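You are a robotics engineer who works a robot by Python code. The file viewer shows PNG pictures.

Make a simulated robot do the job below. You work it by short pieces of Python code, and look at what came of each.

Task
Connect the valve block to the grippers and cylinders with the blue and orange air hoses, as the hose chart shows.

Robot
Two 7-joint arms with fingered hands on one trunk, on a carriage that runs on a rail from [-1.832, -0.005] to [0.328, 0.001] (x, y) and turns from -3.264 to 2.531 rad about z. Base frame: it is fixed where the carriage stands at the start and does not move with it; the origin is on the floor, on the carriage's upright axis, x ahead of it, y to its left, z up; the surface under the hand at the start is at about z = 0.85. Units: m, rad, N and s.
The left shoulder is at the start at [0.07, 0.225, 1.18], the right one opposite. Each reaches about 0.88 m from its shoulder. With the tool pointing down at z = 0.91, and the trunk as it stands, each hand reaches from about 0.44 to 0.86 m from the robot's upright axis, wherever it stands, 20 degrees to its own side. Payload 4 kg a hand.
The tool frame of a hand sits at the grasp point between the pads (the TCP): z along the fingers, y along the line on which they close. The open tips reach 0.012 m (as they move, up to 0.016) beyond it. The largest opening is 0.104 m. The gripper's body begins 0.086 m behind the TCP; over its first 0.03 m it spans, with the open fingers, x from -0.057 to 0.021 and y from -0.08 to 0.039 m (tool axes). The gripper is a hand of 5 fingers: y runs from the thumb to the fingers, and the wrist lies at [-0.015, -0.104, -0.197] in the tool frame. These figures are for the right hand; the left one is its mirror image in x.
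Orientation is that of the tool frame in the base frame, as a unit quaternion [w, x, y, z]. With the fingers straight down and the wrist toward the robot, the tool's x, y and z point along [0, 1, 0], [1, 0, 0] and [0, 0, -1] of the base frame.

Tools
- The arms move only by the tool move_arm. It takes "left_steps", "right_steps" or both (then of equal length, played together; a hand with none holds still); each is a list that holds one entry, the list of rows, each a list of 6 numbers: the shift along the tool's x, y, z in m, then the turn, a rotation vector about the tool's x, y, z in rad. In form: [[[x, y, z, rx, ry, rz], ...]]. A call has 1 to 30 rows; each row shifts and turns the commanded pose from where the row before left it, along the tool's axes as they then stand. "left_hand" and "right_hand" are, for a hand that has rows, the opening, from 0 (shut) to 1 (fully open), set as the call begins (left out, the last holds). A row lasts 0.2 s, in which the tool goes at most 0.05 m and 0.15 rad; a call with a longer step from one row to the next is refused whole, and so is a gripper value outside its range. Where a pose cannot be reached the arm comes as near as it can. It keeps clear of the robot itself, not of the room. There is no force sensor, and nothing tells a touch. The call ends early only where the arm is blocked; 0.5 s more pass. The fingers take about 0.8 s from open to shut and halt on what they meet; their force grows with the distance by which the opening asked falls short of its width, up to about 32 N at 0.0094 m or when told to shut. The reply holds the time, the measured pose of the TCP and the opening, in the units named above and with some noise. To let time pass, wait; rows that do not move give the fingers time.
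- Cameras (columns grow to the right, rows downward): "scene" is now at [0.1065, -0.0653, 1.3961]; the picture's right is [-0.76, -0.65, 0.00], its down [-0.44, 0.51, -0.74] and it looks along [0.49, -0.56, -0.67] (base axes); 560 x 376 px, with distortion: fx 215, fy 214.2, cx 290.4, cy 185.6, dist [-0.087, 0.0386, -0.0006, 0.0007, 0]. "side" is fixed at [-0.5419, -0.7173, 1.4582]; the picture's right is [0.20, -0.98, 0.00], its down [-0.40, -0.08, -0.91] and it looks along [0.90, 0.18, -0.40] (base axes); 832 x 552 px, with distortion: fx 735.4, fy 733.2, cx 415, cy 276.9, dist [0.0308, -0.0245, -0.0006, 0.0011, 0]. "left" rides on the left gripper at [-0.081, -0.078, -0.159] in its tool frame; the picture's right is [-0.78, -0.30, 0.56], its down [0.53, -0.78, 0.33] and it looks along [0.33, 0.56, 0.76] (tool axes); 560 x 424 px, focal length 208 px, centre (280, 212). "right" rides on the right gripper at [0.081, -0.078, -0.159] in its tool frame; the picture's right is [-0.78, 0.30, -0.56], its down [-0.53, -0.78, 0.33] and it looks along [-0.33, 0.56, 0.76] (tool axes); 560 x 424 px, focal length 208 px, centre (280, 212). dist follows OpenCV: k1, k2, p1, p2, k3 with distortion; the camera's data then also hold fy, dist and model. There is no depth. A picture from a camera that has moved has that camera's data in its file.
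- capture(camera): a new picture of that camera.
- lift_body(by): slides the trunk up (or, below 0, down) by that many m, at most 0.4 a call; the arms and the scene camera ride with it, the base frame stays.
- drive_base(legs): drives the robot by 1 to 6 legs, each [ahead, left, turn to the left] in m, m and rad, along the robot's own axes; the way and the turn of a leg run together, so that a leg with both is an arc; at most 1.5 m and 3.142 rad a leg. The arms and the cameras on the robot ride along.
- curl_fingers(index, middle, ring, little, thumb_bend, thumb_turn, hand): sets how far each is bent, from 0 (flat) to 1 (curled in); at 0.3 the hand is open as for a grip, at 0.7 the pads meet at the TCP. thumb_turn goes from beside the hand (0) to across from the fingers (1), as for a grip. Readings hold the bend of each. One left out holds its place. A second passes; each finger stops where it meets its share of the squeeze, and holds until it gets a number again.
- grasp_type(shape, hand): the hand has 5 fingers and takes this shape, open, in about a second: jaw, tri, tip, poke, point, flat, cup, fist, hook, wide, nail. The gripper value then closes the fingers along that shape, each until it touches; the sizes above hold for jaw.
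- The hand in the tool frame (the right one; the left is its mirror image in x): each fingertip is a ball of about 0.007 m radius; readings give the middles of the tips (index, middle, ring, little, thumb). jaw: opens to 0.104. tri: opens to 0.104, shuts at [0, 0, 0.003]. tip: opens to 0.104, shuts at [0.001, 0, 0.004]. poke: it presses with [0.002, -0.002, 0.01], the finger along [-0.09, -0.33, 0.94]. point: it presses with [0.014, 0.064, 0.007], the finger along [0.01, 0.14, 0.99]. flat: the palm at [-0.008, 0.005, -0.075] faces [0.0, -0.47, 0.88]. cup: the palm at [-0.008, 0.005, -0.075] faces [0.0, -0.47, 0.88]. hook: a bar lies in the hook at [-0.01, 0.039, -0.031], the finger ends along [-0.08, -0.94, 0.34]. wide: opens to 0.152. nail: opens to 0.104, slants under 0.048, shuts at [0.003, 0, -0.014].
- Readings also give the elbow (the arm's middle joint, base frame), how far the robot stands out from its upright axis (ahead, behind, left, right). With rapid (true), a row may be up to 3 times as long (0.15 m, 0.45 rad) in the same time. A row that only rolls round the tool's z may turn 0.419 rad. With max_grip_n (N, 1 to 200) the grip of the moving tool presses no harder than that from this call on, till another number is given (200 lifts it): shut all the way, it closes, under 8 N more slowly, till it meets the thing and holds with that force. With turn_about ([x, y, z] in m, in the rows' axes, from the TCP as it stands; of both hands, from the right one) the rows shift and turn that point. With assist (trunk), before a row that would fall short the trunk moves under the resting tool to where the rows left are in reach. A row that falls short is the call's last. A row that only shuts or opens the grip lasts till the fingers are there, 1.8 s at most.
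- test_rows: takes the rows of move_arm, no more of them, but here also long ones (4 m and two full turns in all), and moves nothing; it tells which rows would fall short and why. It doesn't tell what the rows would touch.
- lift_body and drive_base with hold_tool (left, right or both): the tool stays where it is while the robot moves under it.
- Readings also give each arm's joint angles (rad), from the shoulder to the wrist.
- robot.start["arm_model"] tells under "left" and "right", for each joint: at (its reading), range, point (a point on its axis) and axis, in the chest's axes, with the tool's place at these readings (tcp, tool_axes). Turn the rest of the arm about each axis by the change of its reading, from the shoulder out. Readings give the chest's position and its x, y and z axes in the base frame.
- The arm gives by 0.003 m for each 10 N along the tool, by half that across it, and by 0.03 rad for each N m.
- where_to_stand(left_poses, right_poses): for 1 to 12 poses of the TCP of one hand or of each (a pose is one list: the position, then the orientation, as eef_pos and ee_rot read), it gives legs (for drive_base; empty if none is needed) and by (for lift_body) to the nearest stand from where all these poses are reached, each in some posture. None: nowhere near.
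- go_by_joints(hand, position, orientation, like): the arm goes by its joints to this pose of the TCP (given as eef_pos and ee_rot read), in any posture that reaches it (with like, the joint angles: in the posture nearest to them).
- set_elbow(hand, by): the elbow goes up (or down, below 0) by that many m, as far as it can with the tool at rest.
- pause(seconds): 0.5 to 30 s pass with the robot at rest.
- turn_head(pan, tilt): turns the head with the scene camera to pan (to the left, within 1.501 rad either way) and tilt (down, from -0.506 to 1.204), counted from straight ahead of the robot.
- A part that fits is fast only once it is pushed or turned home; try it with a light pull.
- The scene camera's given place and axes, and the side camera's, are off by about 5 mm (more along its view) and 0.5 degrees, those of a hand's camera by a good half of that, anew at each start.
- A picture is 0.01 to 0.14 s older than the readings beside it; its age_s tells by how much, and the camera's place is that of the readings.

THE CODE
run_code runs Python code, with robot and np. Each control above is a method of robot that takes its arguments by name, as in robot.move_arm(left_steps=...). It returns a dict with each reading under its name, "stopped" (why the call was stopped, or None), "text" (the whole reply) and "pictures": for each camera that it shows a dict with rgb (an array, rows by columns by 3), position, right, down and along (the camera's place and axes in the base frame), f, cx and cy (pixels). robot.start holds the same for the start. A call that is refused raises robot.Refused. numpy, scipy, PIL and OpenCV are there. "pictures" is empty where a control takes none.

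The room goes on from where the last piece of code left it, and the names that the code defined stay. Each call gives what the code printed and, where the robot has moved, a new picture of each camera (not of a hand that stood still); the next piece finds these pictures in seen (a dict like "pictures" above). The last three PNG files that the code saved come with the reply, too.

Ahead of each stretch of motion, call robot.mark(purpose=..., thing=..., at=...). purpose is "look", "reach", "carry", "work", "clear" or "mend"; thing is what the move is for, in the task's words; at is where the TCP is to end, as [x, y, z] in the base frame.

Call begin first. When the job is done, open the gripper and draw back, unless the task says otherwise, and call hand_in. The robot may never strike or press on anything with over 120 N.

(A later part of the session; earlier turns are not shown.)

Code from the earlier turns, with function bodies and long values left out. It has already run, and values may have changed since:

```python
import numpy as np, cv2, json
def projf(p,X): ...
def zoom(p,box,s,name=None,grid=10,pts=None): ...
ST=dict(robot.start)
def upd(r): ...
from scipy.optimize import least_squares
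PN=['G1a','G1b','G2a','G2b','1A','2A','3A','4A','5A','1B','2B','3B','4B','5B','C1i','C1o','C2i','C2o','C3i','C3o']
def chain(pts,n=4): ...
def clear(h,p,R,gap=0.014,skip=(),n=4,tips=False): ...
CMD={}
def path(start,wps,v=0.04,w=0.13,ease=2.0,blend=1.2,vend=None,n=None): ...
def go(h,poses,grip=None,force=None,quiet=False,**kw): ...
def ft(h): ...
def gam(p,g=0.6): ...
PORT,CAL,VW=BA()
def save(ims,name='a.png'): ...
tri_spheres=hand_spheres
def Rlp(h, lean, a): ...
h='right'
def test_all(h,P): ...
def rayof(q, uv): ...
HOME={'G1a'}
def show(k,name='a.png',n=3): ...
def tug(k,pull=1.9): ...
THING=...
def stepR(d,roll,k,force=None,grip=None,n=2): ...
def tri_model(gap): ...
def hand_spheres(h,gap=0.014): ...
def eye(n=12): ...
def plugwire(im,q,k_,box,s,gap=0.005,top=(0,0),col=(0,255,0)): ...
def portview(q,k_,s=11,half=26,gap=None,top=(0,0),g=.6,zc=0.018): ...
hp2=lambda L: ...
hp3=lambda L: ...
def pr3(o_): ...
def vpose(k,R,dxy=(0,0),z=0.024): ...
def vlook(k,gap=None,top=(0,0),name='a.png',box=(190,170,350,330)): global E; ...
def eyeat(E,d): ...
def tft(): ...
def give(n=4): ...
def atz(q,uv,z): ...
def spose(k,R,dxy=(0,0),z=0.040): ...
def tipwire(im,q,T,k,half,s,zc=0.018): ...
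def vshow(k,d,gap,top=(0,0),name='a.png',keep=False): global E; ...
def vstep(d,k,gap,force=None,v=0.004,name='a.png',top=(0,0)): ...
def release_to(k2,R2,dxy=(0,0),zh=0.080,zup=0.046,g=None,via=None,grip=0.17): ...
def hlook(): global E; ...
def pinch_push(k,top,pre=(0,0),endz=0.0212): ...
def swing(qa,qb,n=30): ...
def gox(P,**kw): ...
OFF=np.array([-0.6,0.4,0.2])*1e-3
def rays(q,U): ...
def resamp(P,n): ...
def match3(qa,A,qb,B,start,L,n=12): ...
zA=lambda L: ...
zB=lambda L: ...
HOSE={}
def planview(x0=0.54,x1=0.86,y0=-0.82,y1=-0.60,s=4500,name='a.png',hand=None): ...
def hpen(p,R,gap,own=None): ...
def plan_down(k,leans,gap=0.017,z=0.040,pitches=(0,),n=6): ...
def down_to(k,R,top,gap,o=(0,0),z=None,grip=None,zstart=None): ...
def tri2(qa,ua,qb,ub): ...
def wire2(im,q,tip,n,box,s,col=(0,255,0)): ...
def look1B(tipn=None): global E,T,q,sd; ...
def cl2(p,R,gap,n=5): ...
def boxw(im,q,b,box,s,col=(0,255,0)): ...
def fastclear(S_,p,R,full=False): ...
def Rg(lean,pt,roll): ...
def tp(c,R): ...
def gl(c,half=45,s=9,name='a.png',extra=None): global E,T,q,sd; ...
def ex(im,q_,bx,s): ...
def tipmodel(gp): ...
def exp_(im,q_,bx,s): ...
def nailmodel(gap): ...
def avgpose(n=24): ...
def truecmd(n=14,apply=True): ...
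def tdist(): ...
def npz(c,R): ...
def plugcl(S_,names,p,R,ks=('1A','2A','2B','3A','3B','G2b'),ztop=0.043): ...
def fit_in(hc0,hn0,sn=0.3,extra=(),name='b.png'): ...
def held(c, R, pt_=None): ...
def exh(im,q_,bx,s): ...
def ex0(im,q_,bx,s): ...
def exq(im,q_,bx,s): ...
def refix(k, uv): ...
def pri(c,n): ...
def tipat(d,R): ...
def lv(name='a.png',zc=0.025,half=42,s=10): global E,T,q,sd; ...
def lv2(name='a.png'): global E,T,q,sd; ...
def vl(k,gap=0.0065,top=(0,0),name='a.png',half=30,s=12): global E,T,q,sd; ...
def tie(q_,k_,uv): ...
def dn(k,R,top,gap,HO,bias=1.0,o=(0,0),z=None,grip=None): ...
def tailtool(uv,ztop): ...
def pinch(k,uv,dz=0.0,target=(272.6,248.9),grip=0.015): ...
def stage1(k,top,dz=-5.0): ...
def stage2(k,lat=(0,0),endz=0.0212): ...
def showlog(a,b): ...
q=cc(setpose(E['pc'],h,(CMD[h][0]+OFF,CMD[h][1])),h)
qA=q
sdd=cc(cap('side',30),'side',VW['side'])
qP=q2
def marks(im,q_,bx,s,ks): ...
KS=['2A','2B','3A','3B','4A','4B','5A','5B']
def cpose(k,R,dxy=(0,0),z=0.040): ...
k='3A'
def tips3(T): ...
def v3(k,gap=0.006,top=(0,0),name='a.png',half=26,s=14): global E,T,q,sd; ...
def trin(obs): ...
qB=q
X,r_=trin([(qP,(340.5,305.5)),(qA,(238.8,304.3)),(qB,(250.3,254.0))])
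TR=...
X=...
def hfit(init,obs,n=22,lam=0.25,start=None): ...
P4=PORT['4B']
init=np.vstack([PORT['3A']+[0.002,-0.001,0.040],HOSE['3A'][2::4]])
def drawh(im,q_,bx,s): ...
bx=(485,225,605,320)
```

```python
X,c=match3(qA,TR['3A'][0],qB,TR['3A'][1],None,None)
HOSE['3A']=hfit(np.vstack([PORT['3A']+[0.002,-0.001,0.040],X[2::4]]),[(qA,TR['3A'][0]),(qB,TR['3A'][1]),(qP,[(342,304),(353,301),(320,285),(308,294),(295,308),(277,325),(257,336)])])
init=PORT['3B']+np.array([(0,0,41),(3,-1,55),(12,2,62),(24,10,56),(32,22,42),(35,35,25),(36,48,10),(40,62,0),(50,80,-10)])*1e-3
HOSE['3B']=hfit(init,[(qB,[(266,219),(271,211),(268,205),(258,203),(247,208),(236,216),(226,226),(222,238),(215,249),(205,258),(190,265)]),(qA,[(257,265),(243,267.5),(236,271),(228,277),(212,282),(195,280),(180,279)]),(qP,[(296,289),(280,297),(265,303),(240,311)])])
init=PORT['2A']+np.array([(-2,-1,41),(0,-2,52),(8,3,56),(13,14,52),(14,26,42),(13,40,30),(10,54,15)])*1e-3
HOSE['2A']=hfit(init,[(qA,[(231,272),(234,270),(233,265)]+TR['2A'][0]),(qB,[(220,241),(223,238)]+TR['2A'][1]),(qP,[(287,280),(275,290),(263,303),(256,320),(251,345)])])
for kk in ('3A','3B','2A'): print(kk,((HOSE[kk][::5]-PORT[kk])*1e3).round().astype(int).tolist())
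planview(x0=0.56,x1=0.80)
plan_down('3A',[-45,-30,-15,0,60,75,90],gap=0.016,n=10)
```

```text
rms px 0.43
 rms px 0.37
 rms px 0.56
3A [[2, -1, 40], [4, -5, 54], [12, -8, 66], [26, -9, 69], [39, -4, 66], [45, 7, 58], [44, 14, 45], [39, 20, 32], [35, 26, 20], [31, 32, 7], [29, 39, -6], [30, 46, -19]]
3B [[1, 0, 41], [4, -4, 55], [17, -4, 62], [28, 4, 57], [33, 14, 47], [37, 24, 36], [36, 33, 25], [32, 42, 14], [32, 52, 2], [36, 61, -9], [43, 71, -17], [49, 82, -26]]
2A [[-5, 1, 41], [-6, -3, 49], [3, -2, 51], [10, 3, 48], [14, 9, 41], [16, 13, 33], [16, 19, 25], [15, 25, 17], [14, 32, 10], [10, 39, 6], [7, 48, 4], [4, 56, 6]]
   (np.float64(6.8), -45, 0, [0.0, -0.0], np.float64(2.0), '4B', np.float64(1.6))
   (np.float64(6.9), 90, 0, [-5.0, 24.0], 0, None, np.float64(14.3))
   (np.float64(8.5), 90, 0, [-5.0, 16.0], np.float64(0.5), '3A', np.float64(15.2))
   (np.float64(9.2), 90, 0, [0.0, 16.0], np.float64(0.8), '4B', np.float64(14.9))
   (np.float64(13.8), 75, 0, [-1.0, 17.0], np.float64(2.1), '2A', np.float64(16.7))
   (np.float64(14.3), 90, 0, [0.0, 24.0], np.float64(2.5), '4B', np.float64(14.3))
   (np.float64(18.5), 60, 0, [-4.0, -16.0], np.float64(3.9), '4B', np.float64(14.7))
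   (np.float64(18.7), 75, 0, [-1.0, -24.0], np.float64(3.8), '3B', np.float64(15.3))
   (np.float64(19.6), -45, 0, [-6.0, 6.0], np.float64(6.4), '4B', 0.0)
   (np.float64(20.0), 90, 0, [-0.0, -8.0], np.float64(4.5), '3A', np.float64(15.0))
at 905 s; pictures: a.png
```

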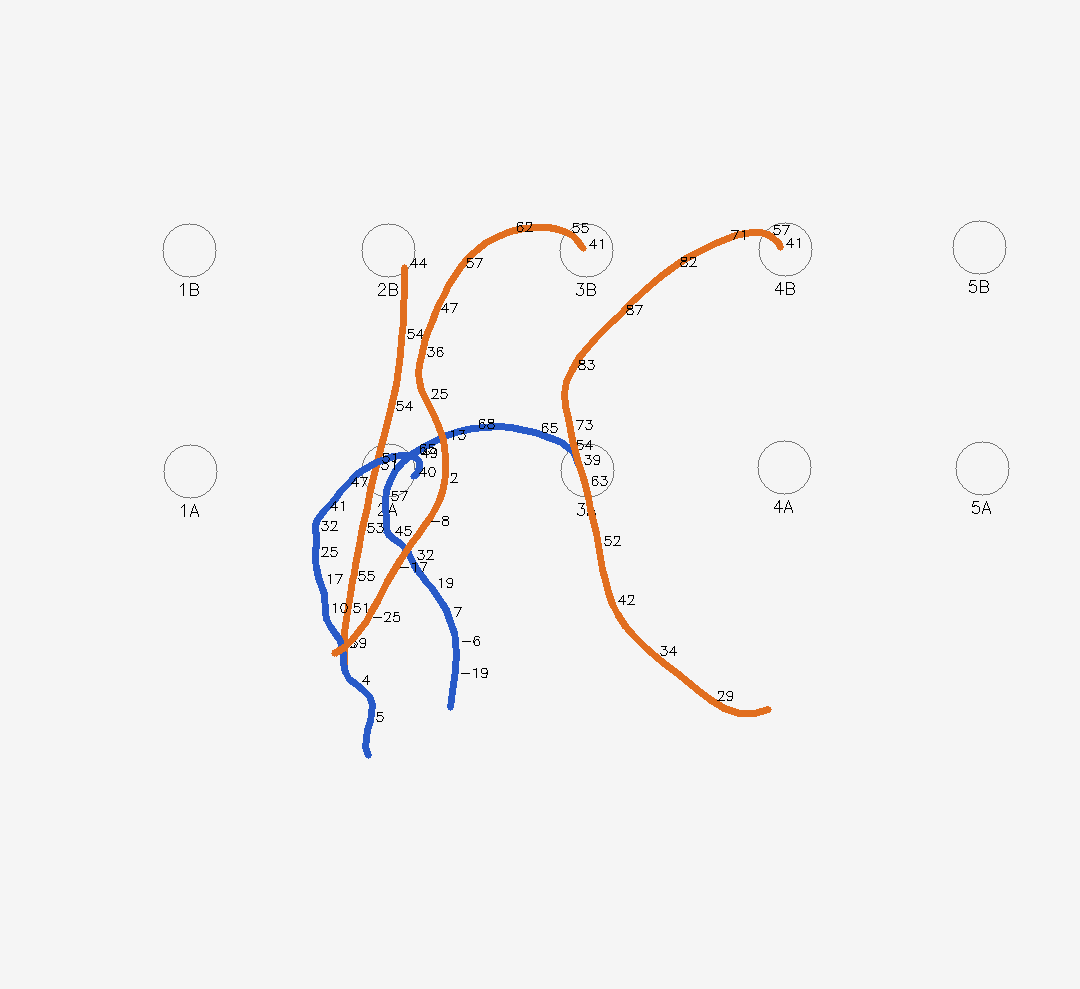

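```python
def tri_model(gap):
    e=(gap+0.015)/2-0.014
    parts={'index':chain([(0.0093,0.014+e,0.004,.007),(0.0098,0.024+.8*e,-0.011,.008),(0.0105,0.032+.4*e,-0.036,.009),(0.012,0.022,-0.083,.011)]),
           'mid':chain([(-0.0093,0.014+e,0.004,.007),(-0.009,0.024+.8*e,-0.011,.008),(-0.0085,0.033+.4*e,-0.036,.009),(-0.008,0.025,-0.083,.011)]),
           'thumb':chain([(0,-0.014-e,0.003,.0075),(0,-0.023-.75*e,-0.018,.0095),(0,-0.032-.4*e,-0.053,.011),(0,-0.036,-0.095,.017)])}
    S_,names=tri_spheres(h,gap); keep=[i for i,n in enumerate(names) if n not in parts]
    return np.vstack(list(parts.values())+[S_[keep]]),sum([[k_]*len(v) for k_,v in parts.items()],[])+[names[i] for i in keep]
def hpen3(p,R,gap):
    S_,names=tri_model(gap); X=S_[:,:3]@R.T+p; low=S_[:,2]>-0.006; a=-99; who=None; b={}
    for kk,pts in HOSE.items():
        d=np.linalg.norm(X[:,None]-pts[None],axis=2).min(1)-S_[:,3]-0.002
        pa=-d[low].min()*1e3
        if pa>a: a=pa; who=(kk,np.array(names)[low][d[low].argmin()])
        b[kk]=max(0,-d[~low].min())*1e3
    return a,who,b
def plan3(k,leans,top=(0,0),gaps=(0.016,0.026),z=0.039,n=8,oxs=(-24,-16,-8,0,8,16,24),oys=(-6,0,6)):
    out=[]
    for lean in leans:
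        R_=Rlp(h,lean,0); ux=R_[:2,0]; uy=R_[:2,1]
        for gap in gaps:
          for ox in oxs:
            for oy in oys:
                o=ux*ox+uy*oy; zl=z+0.008
                rs=[hpen3(cpose(k,R_,np.array(top)+o,zz)+OFF,R_,gap) for zz in np.arange(0.105,zl,-0.005)]; a=max(rs,key=lambda r:r[0])
                rs2=[hpen3(cpose(k,R_,np.array(top)+o*f_,z+0.008*f_)+OFF,R_,gap) for f_ in (1,0.66,0.33,0)]+[hpen3(cpose(k,R_,(0,0),0.031)+OFF,R_,0.0)]
                bm=max(sum(r[2].values()) for r in rs+rs2); sw=max(r[0] for r in rs2[:-1])
                out.append((round(float(max(0,a[0]+2)*2+max(0,sw)*0.5+bm*0.3+np.hypot(ox,oy)*0.06+gap*60),1),lean,gap,(ox,oy),round(float(a[0]),1),(a[1][0],str(a[1][1])),'sweep',round(float(sw),1),'upper',round(float(bm),1)))
    for o in sorted(out)[:n]: print('  ',o)
plan3('3A',[-55,-45,-35,-25,90],top=(2,-1))
```

```text
(1.3, -55, 0.016, (0, 6), -2.3, ('4B', 'index'), 'sweep', -3.6, 'upper', 0.0)
   (1.4, -55, 0.016, (-8, 0), -2.4, ('4B', 'index'), 'sweep', -3.2, 'upper', 0.0)
   (1.8, -55, 0.026, (0, 0), -1.9, ('4B', 'index'), 'sweep', -9.6, 'upper', 0.0)
   (1.9, -55, 0.026, (0, 6), -3.3, ('4B', 'index'), 'sweep', -8.5, 'upper', 0.0)
   (2.0, -55, 0.026, (-8, 0), -7.0, ('4B', 'index'), 'sweep', -8.2, 'upper', 0.0)
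   (2.2, -55, 0.026, (-8, 6), -4.0, ('4B', 'thumb'), 'sweep', -5.2, 'upper', 0.0)
   (2.4, -55, 0.016, (-24, -6), -2.4, ('4B', 'index'), 'sweep', -1.6, 'upper', 0.0)
   (2.5, -55, 0.026, (-16, 0), -6.3, ('4B', 'thumb'), 'sweep', -6.1, 'upper', 0.0)
at 905 s; pictures: none, as the robot has not moved
```

```python
k='3A'; R=Rlp(h,-52,0); top=np.array([2.0,-1.2]); o=R[:2,0]*-4
pg=cpose(k,R,top,0.039)
P=path(CMD[h],[(cpose(k,Rlp(h,-20,0),top+o,0.097),Rlp(h,-20,0),0.012),(cpose(k,R,top+o,0.094),R,0.012),(cpose(k,R,top+o,0.056),R,0.016),(pg,R,0.009)],ease=1.2,w=0.15); print(len(P),test_all(h,P)[:200])
gox(P,grip=0.24); ft(h); v3(k,0.006,top)
```

```text
12 every row is in reach
right fingertips at the last pose, as now bent (base frame): [[0.669, -0.731, 0.958], [0.658, -0.716, 0.958], [0.664, -0.691, 1.018], [0.658, -0.682, 1.024], [0.685, -0.706, 0.95
t=907.6 right at [ 0.6745 -0.7154  0.9609] meas-cmd [ 0.3351 -0.0002 -1.3512] [-0.26 -0.    0.15] fk-cmd [-0.6  0.4  0.4] gap 0.0245 q [0.908, 0.492, 1.588, 1.295, -1.461, -1.318, 1.0] elbow [0.7119, -0.3208, 1.1351] chest z 1.3125
 tips idx [ 8.7 18.8  4.1] mid [-9.1 19.9  3.6] thumb [  0.2 -20.7   3. ] bend [0.6, 0.6, 0.95, 0.96, 0.6, 1.0]
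 give [ 0.5 -0.2 -0.7] tips [[-5.1, -18.1, 38.6], [-16.9, -4.7, 39.1], [20.8, 13.0, 39.7]]
at 908 s; pictures: scene, right, side, a.png
```

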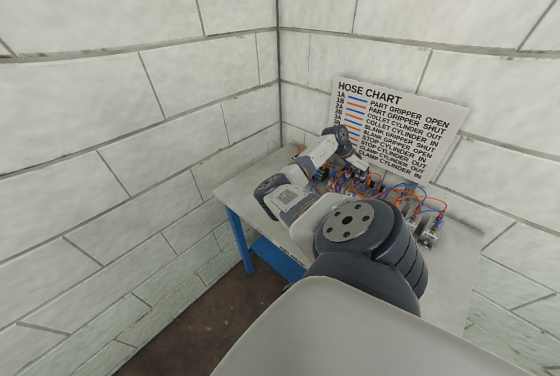

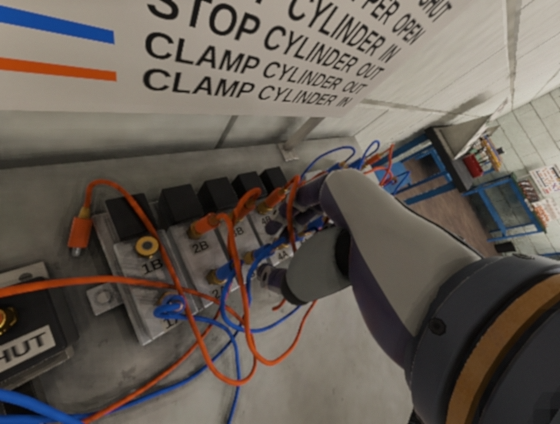

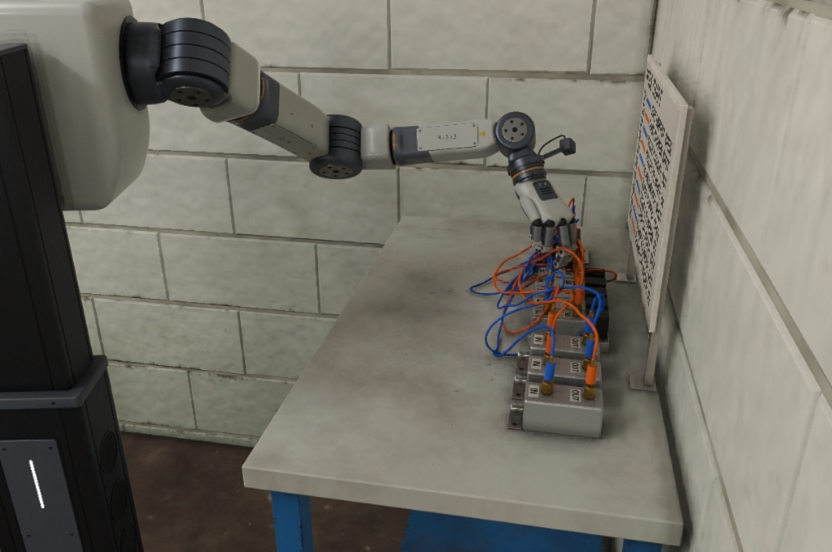

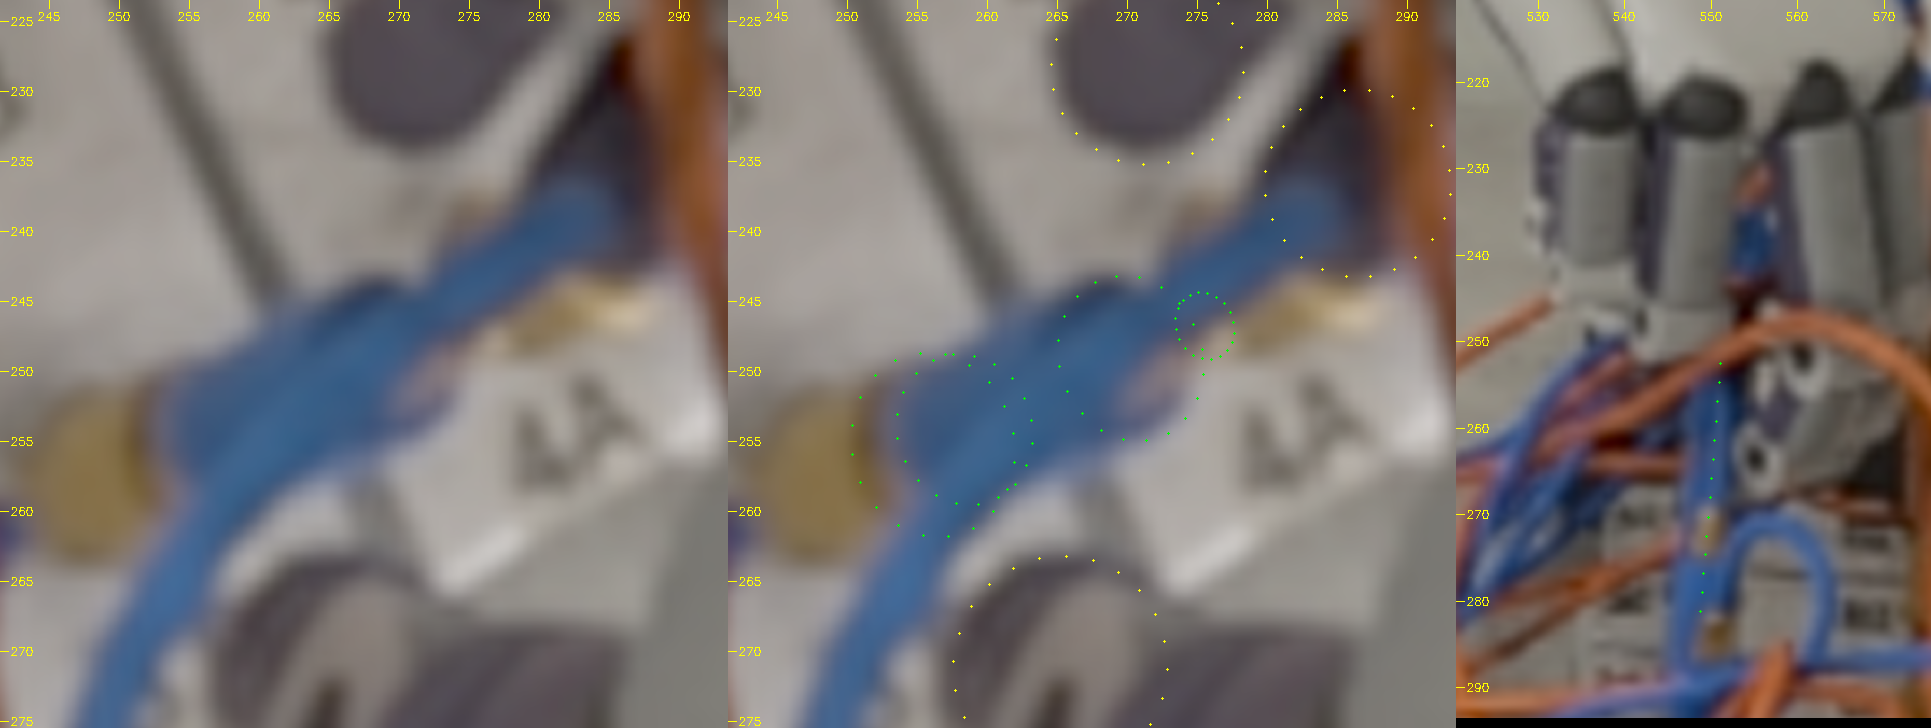

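```python
robot.mark(purpose='work',thing=THING[k]+': press it home',at=[float(x) for x in cpose(k,R,(0,0),0.031)])
def cage(b=0.705,bt=None):
    r=upd(robot.curl_fingers(index=b,middle=b,thumb_bend=bt or b,hand='right')); ft(h); return circum()
def circum():
    f=np.array(ST[h+'_fingertips'])[[0,1,4]]*1e3; A=2*(f[1:,:2]-f[0,:2]); b=(f[1:,:2]**2).sum(1)-(f[0,:2]**2).sum(); c=np.linalg.solve(A,b); print(' cage centre',c.round(1),'R',np.linalg.norm(f[0,:2]-c).round(1),'z',f[:,2].round(1)); return c
cage(); v3(k,0.006,top)
```

```text
tips idx [6.  5.7 3.4] mid [-11.4   6.7   3.8] thumb [-0.1 -9.   3.4] bend [0.71, 0.7, 0.95, 0.96, 0.7, 1.0]
 cage centre [-3.   0.8] R 10.2 z [3.4 3.8 3.4]
 give [ 0.6  0.3 -0.5] tips [[3.6, -7.6, 39.4], [-7.9, 5.5, 39.0], [11.5, 6.2, 39.4]]
at 909 s; pictures: scene, right, side, a.png
```

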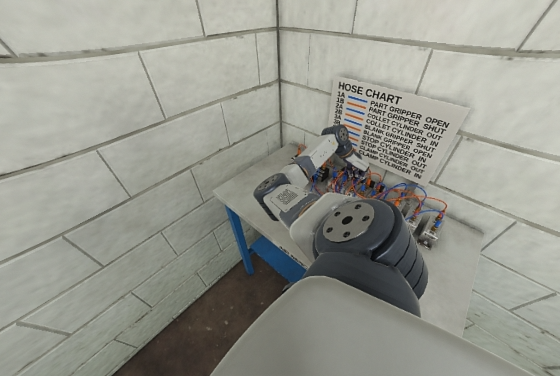

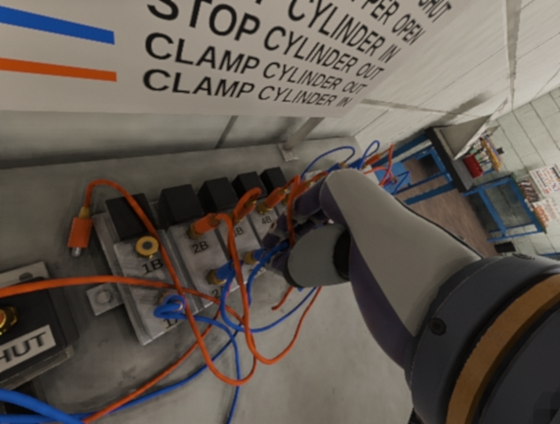

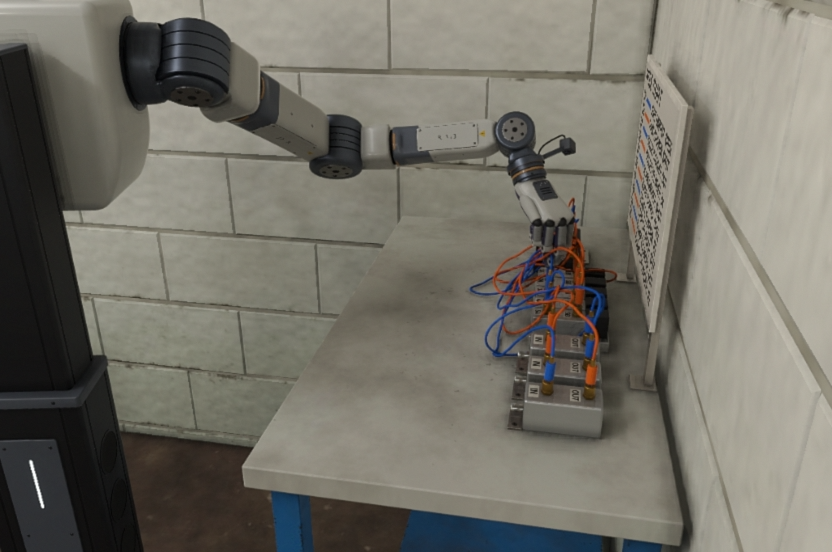

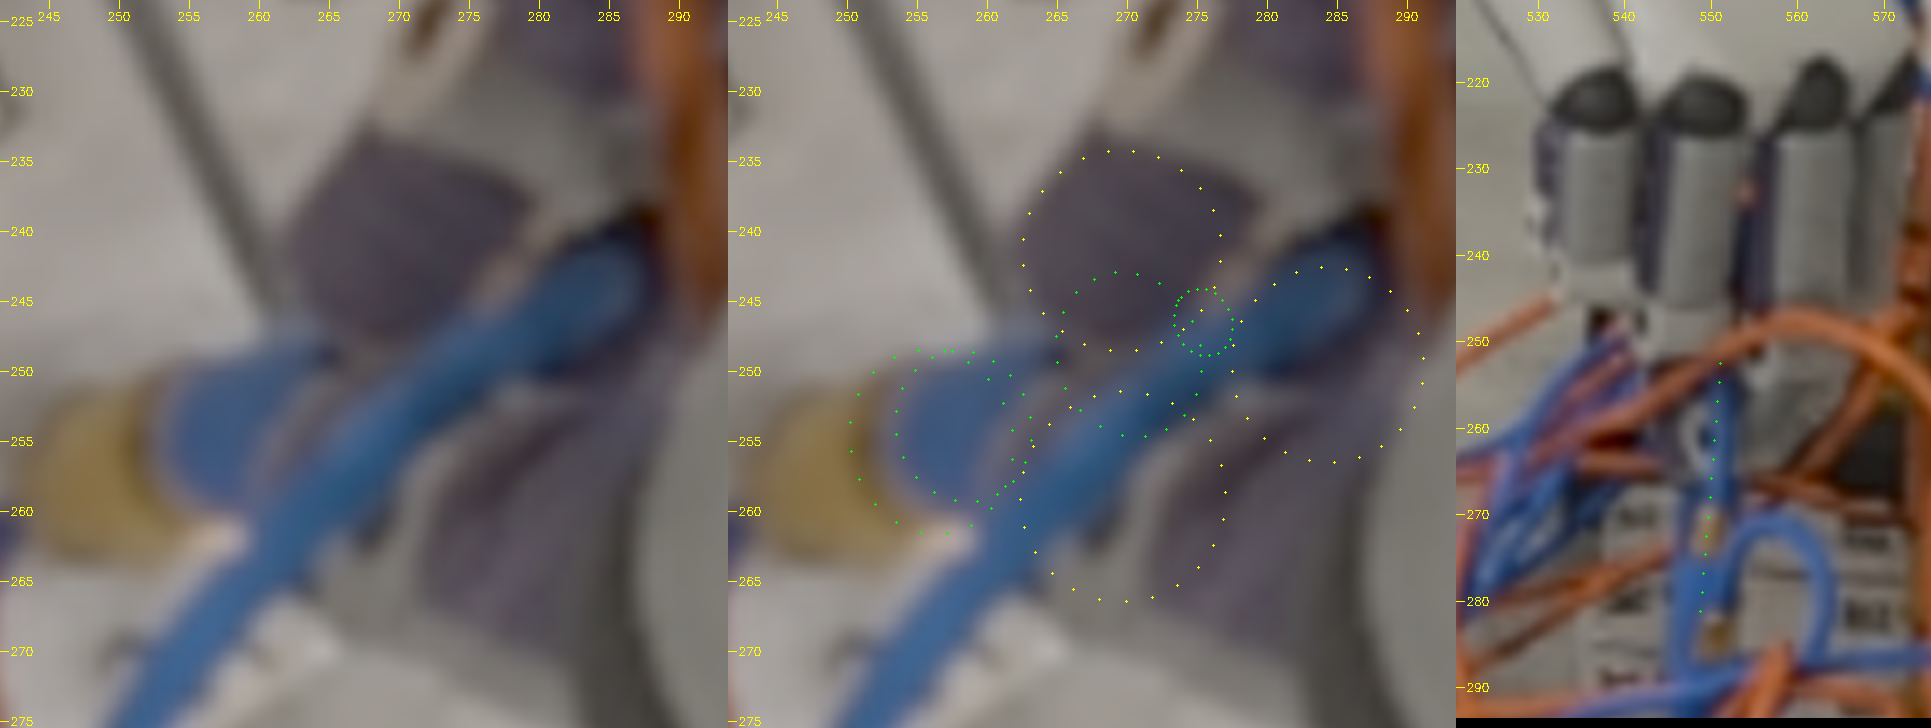

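```python
TC3=np.array([-0.0029,0.0009,0.0036])
def s1(k,z=0.0335,xy=(-0.5,-0.3)):
    p,R=CMD[h]; pe=cpose(k,R,xy,z); pm=np.r_[p[:2]+(pe[:2]-p[:2])*0.9,p[2]+(pe[2]-p[2])*0.3]
    go(h,path(CMD[h],[(pm,R,0.003),(pe,R,0.003)],ease=1),quiet=True); ft(h); circum(); g=give(0)[0]; print(' tips z %.1f  ~%.0f N'%(z*1e3+g[2],g[2]/0.3)); return g
s1(k); v3(k,0.006,(0,0))
```

```text
tips idx [6.  8.2 4.3] mid [-10.7   5.3   3.9] thumb [-0.7 -8.9  3.1] bend [0.69, 0.71, 0.95, 0.96, 0.7, 1.0]
 cage centre [-1.4  1.2] R 10.2 z [4.3 3.9 3.1]
 tips z 36.9  ~11 N
 give [0.6 0.2 3.4] tips [[-0.5, -11.7, 34.5], [-8.5, 3.2, 34.9], [8.9, 4.1, 35.7]]
at 910 s; pictures: scene, right, side, a.png
```

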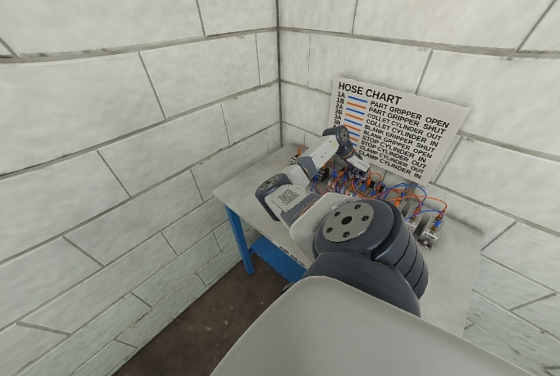

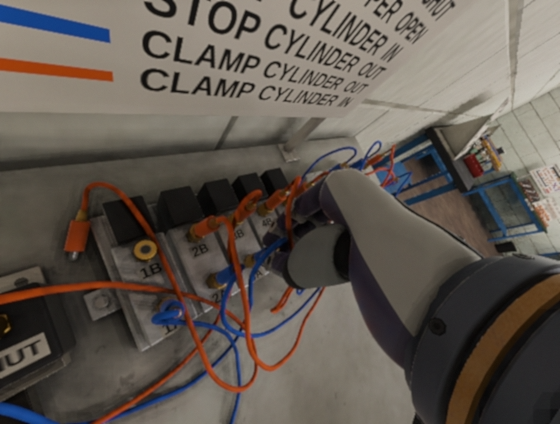

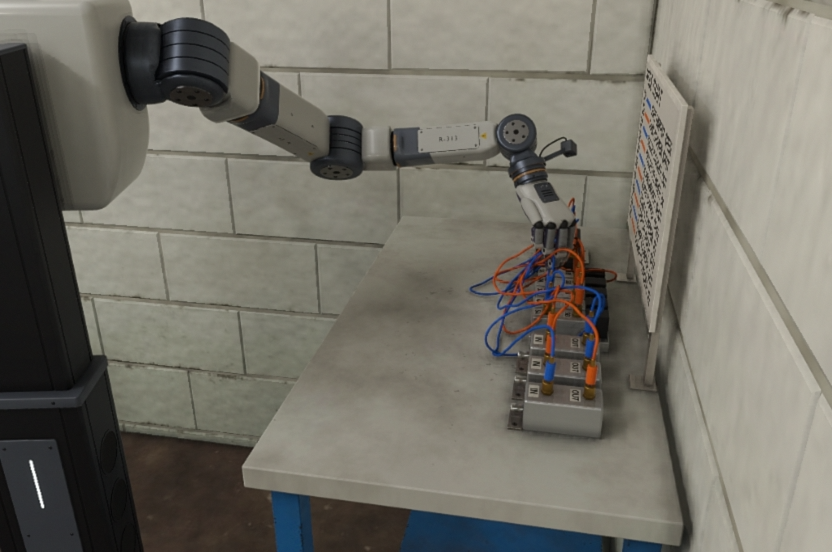

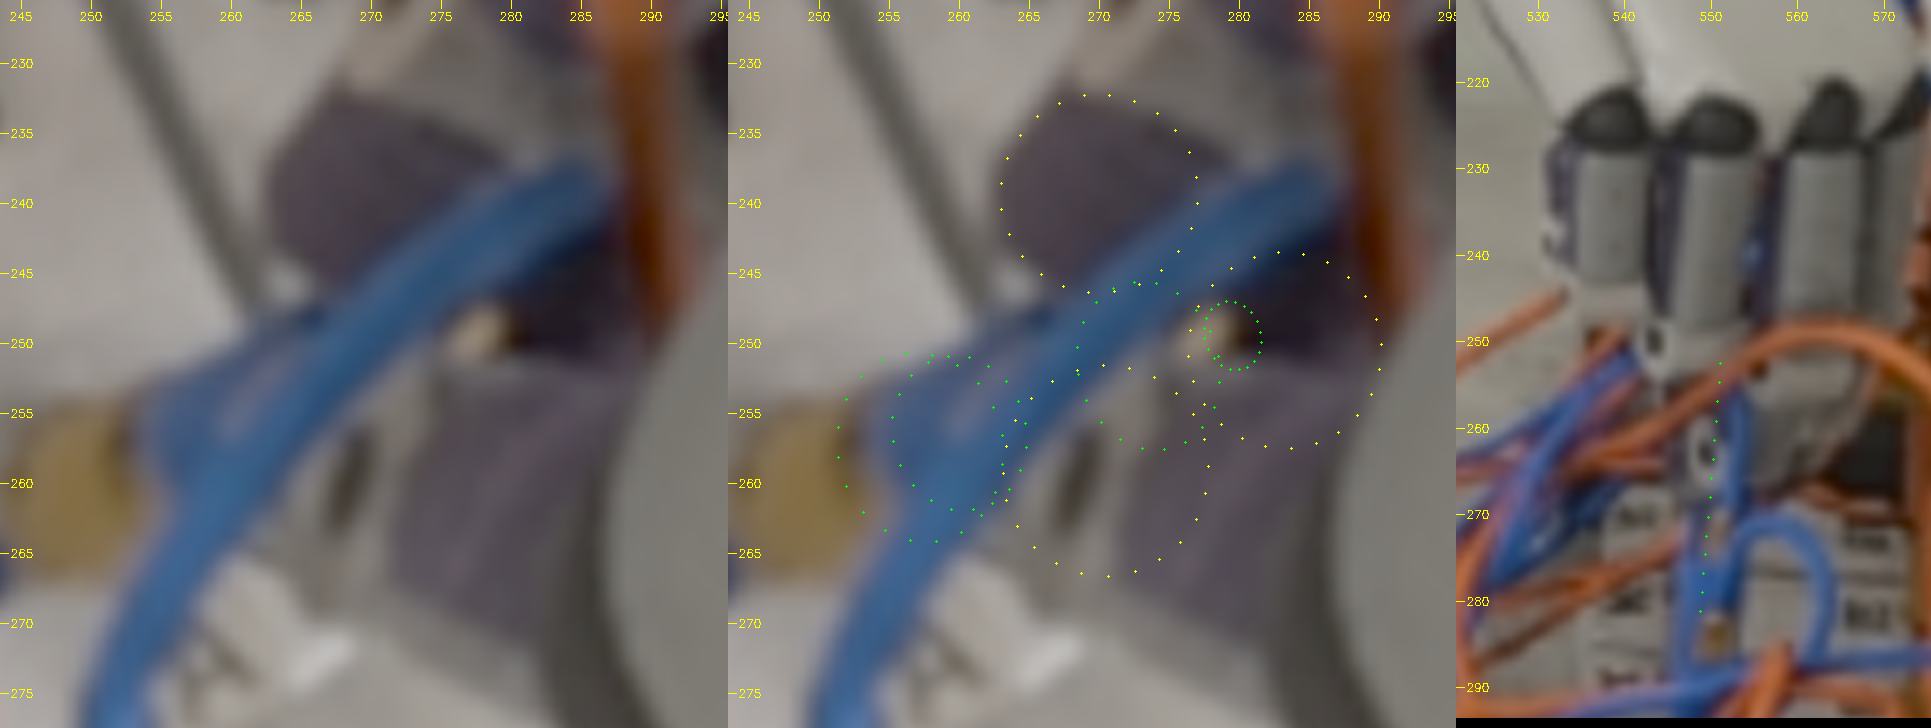

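```python
def s2(k,endz=0.0205,lat=(0,0),v=0.0035):
    p,R=CMD[h]; ze=cpose(k,R,(0,0),endz)[2]; a=p+np.array([lat[0],lat[1],0])*1e-3
    go(h,path(CMD[h],[(a+[0,0,-0.003],R,v),(np.r_[a[:2],ze],R,v)],ease=1),quiet=True); ft(h); circum(); g=give(0)[0]; print(' tips z %.1f  ~%.0f N'%(endz*1e3+g[2],g[2]/0.3)); return g
g=s2(k,lat=(-0.3,0.6)); v3(k,0.0,(0,0))
```

```text
tips idx [7.5 8.4 4.5] mid [-10.7   5.7   4.3] thumb [-0.9 -9.9  4.4] bend [0.69, 0.7, 0.95, 0.96, 0.7, 1.0]
 cage centre [-0.7  1.1] R 11.0 z [4.5 4.3 4.4]
 tips z 29.8  ~31 N
 give [0.6 1.3 9.3] tips [[0.0, -11.8, 24.2], [-9.1, 4.2, 24.4], [9.3, 6.0, 24.3]]
at 912 s; pictures: scene, right, side, a.png
```

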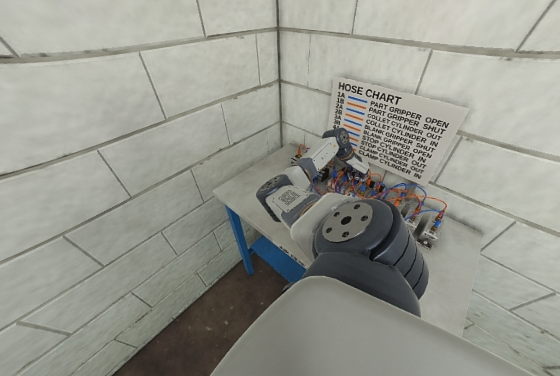

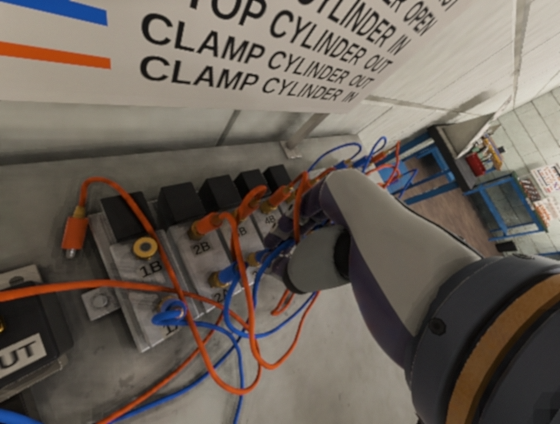

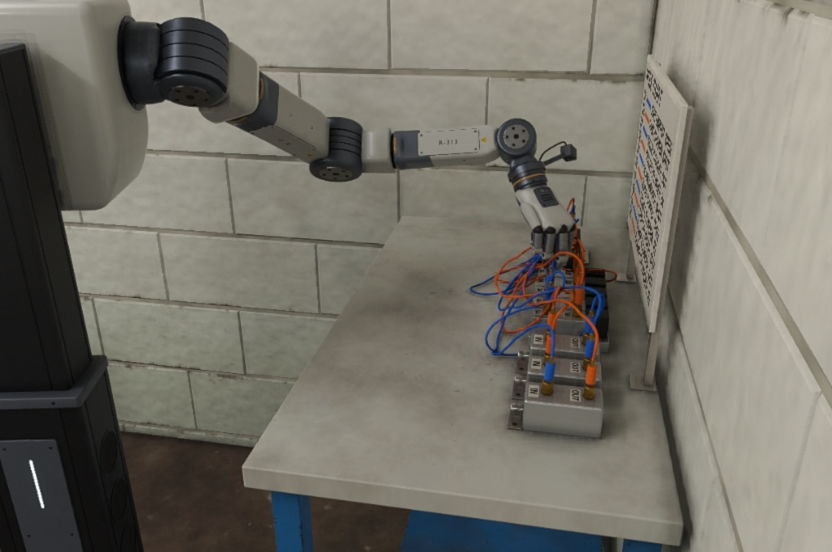

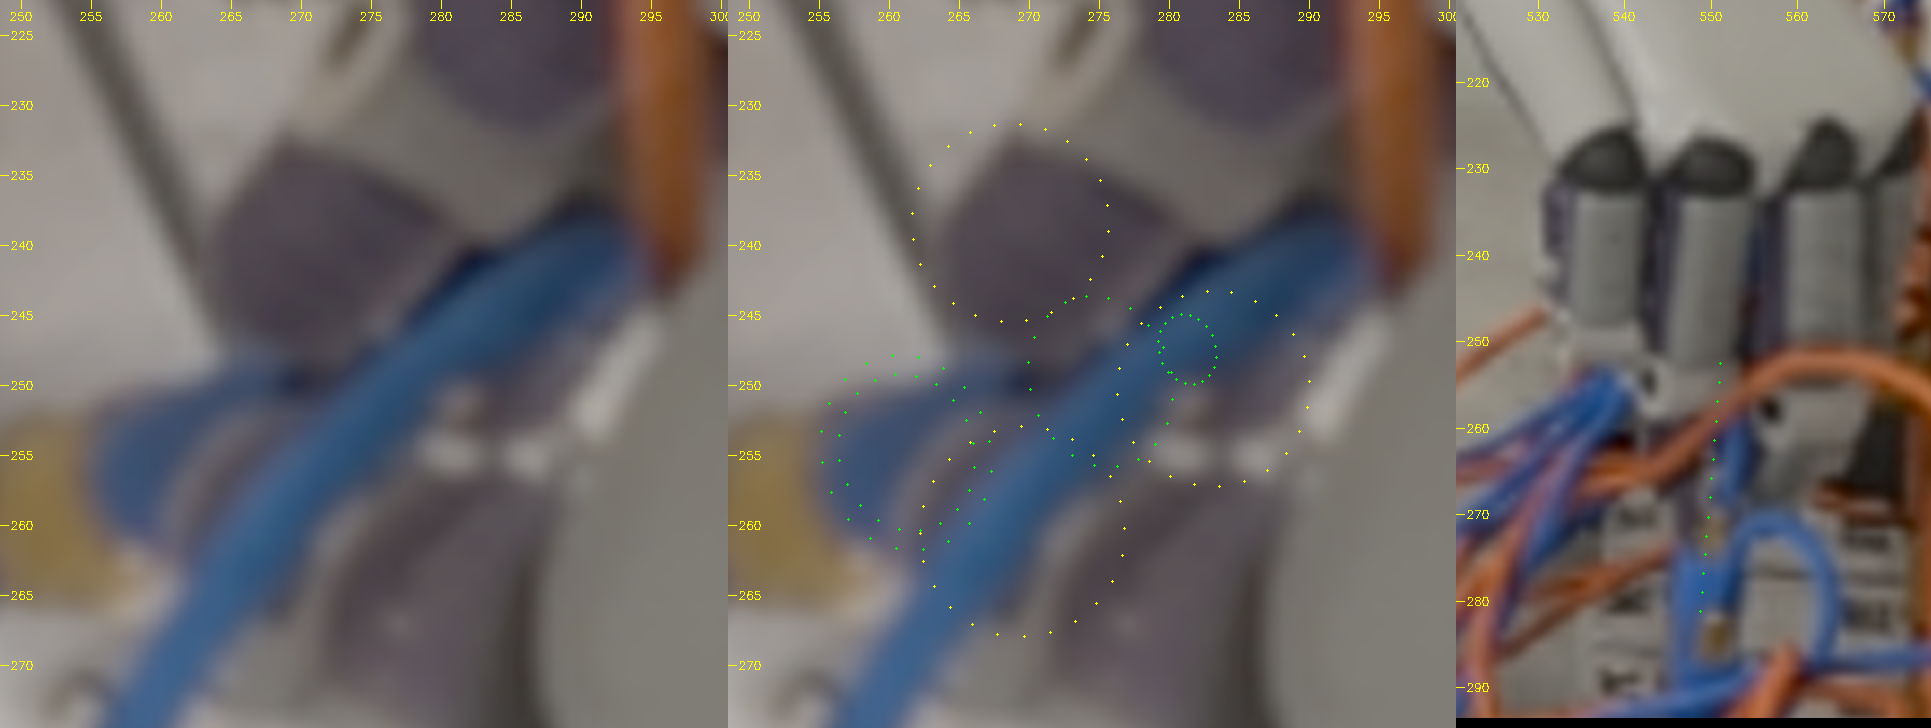

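```python
HOME.add('3A'); TC3=np.array([-0.0021,0.0010,0.0038])
HOSE['2B']=hfit(np.vstack([PORT['2B']+[0,0,0.041],PORT['2B']+[-0.002,0.003,0.050],HOSE['2B'][3::4]]),[(qA,TR['2B'][0]),(qB,TR['2B'][1]),(sdd,[(579,246),(570,245),(548,242),(537,242),(525,248)])])
print(((HOSE['2B'][::5]-PORT['2B'])*1e3).round().astype(int).tolist())
for kk,tp_ in (('2A',(-4,1)),('2B',(0,0)),('3B',(1,0)),('4B',(1,0))):
    print(kk); plan3(kk,[-50,-30,-10,10,30,50,70,90],top=tp_,n=4,oxs=(-16,-8,0,8,16))
```

```text
rms px 0.43
[[0, 0, 41], [-2, 2, 52], [-2, 13, 55], [-3, 25, 56], [-1, 37, 55], [3, 48, 55], [5, 60, 55], [8, 72, 53], [10, 82, 48], [10, 92, 41], [9, 103, 37], [5, 115, 35]]
2A
   (2.9, 50, 0.026, (0, 6), -3.9, ('2B', 'mid'), 'sweep', -3.4, 'upper', 3.3)
   (3.2, 50, 0.026, (8, 0), -1.9, ('2B', 'mid'), 'sweep', -1.6, 'upper', 3.3)
   (3.2, 50, 0.026, (8, 6), -2.0, ('3A', 'thumb'), 'sweep', -0.6, 'upper', 3.3)
   (3.6, 50, 0.026, (16, 6), -2.9, ('2B', 'thumb'), 'sweep', -0.6, 'upper', 3.3)
2B
   (2.0, -30, 0.016, (0, 0), -1.9, ('3B', 'mid'), 'sweep', -2.7, 'upper', 2.6)
   (2.2, -30, 0.016, (8, 0), -5.6, ('2B', 'mid'), 'sweep', -5.4, 'upper', 2.6)
   (2.3, -30, 0.016, (8, 6), -6.1, ('2B', 'thumb'), 'sweep', -4.8, 'upper', 2.6)
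   (2.3, -30, 0.026, (0, 0), -4.1, ('3B', 'mid'), 'sweep', -6.3, 'upper', 2.6)
3B
   (2.7, -50, 0.026, (0, 6), -2.0, ('4B', 'mid'), 'sweep', -3.2, 'upper', 2.6)
   (3.5, -30, 0.016, (0, 0), -3.9, ('4B', 'thumb'), 'sweep', -6.7, 'upper', 8.5)
   (3.9, -30, 0.016, (0, 6), -2.6, ('3B', 'thumb'), 'sweep', -2.2, 'upper', 8.5)
   (3.9, -10, 0.016, (8, 0), -2.6, ('3B', 'mid'), 'sweep', -3.7, 'upper', 8.2)
4B
   (1.0, -30, 0.016, (0, 0), -5.4, ('4B', 'thumb'), 'sweep', -7.0, 'upper', 0.0)
   (1.0, -10, 0.016, (0, 0), -3.8, ('4B', 'index'), 'sweep', -6.5, 'upper', 0.0)
   (1.3, -10, 0.016, (0, 6), -2.8, ('4B', 'thumb'), 'sweep', -2.4, 'upper', 0.0)
   (1.3, 10, 0.016, (0, 6), -3.1, ('4B', 'thumb'), 'sweep', -2.6, 'upper', 0.0)
at 912 s; pictures: none, as the robot has not moved
```

```python
def nxt(k2,lean,dxy=(0,0),zh=0.100,grip=0.24,up=0.100,via=None,unload=0.009):
    global k,R
    p0,R0=CMD[h]; R2=Rlp(h,lean,0); hov=cpose(k2,R2,dxy,zh); a=(p0+[0,0,unload],R0); pu=np.r_[p0[:2],cpose(k,R0,(0,0),up)[2]]
    P=[a]+path(a,[(a[0]+[0,0,0.012],R0,0.012),(pu,R0,0.024)]+(via or [])+[(hov,R2,0.03)],ease=1.2,w=0.14)
    txt=test_all(h,P)
    if not txt.startswith('every row'): print(txt[:600]); return
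    print(len(P),'rows; clear',min(clear(h,p_+OFF,R_,0.026,skip=PN,n=1)[0] for p_,R_ in P[2:]))
    robot.mark(purpose='reach',thing=THING[k2]+', to press it home',at=[float(x) for x in cpose(k2,R2,dxy)])
    go(h,P,grip=grip,quiet=True); k=k2; R=R2; return True
def wide(name='b.png',half=75,s=8):
    uv=projf(q,PORT[k]+[0,0,0.04])[0]; bx=(int(uv[0]-half),int(uv[1]-half),int(uv[0]+half),int(uv[1]+half)); im=zoom(gam(q,.55),bx,s,grid=10)
    marks(im,q,bx,s,[kk for kk in PORT if kk not in HOME and kk!='1B']); 
    for kk,X in HOSE.items():
        for a,b in projf(q,X[::2]): cv2.circle(im,(int(round((a-bx[0]+.5)*s)),int(round((b-bx[1]+.5)*s))),1,(0,255,0),-1)
    save([im],name)
if nxt('3B',-40,(0,0),zh=0.100): v3(k); wide(); qC=q
```

```text
8 rows; clear (0.0428, 'chart', 'index')
 give [ 1.   1.2 -0.8] tips [[-2.8, -21.5, 98.7], [-15.6, -10.3, 99.4], [15.8, 15.3, 100.3]]
at 914 s; pictures: scene, right, side, a.png, b.png
```

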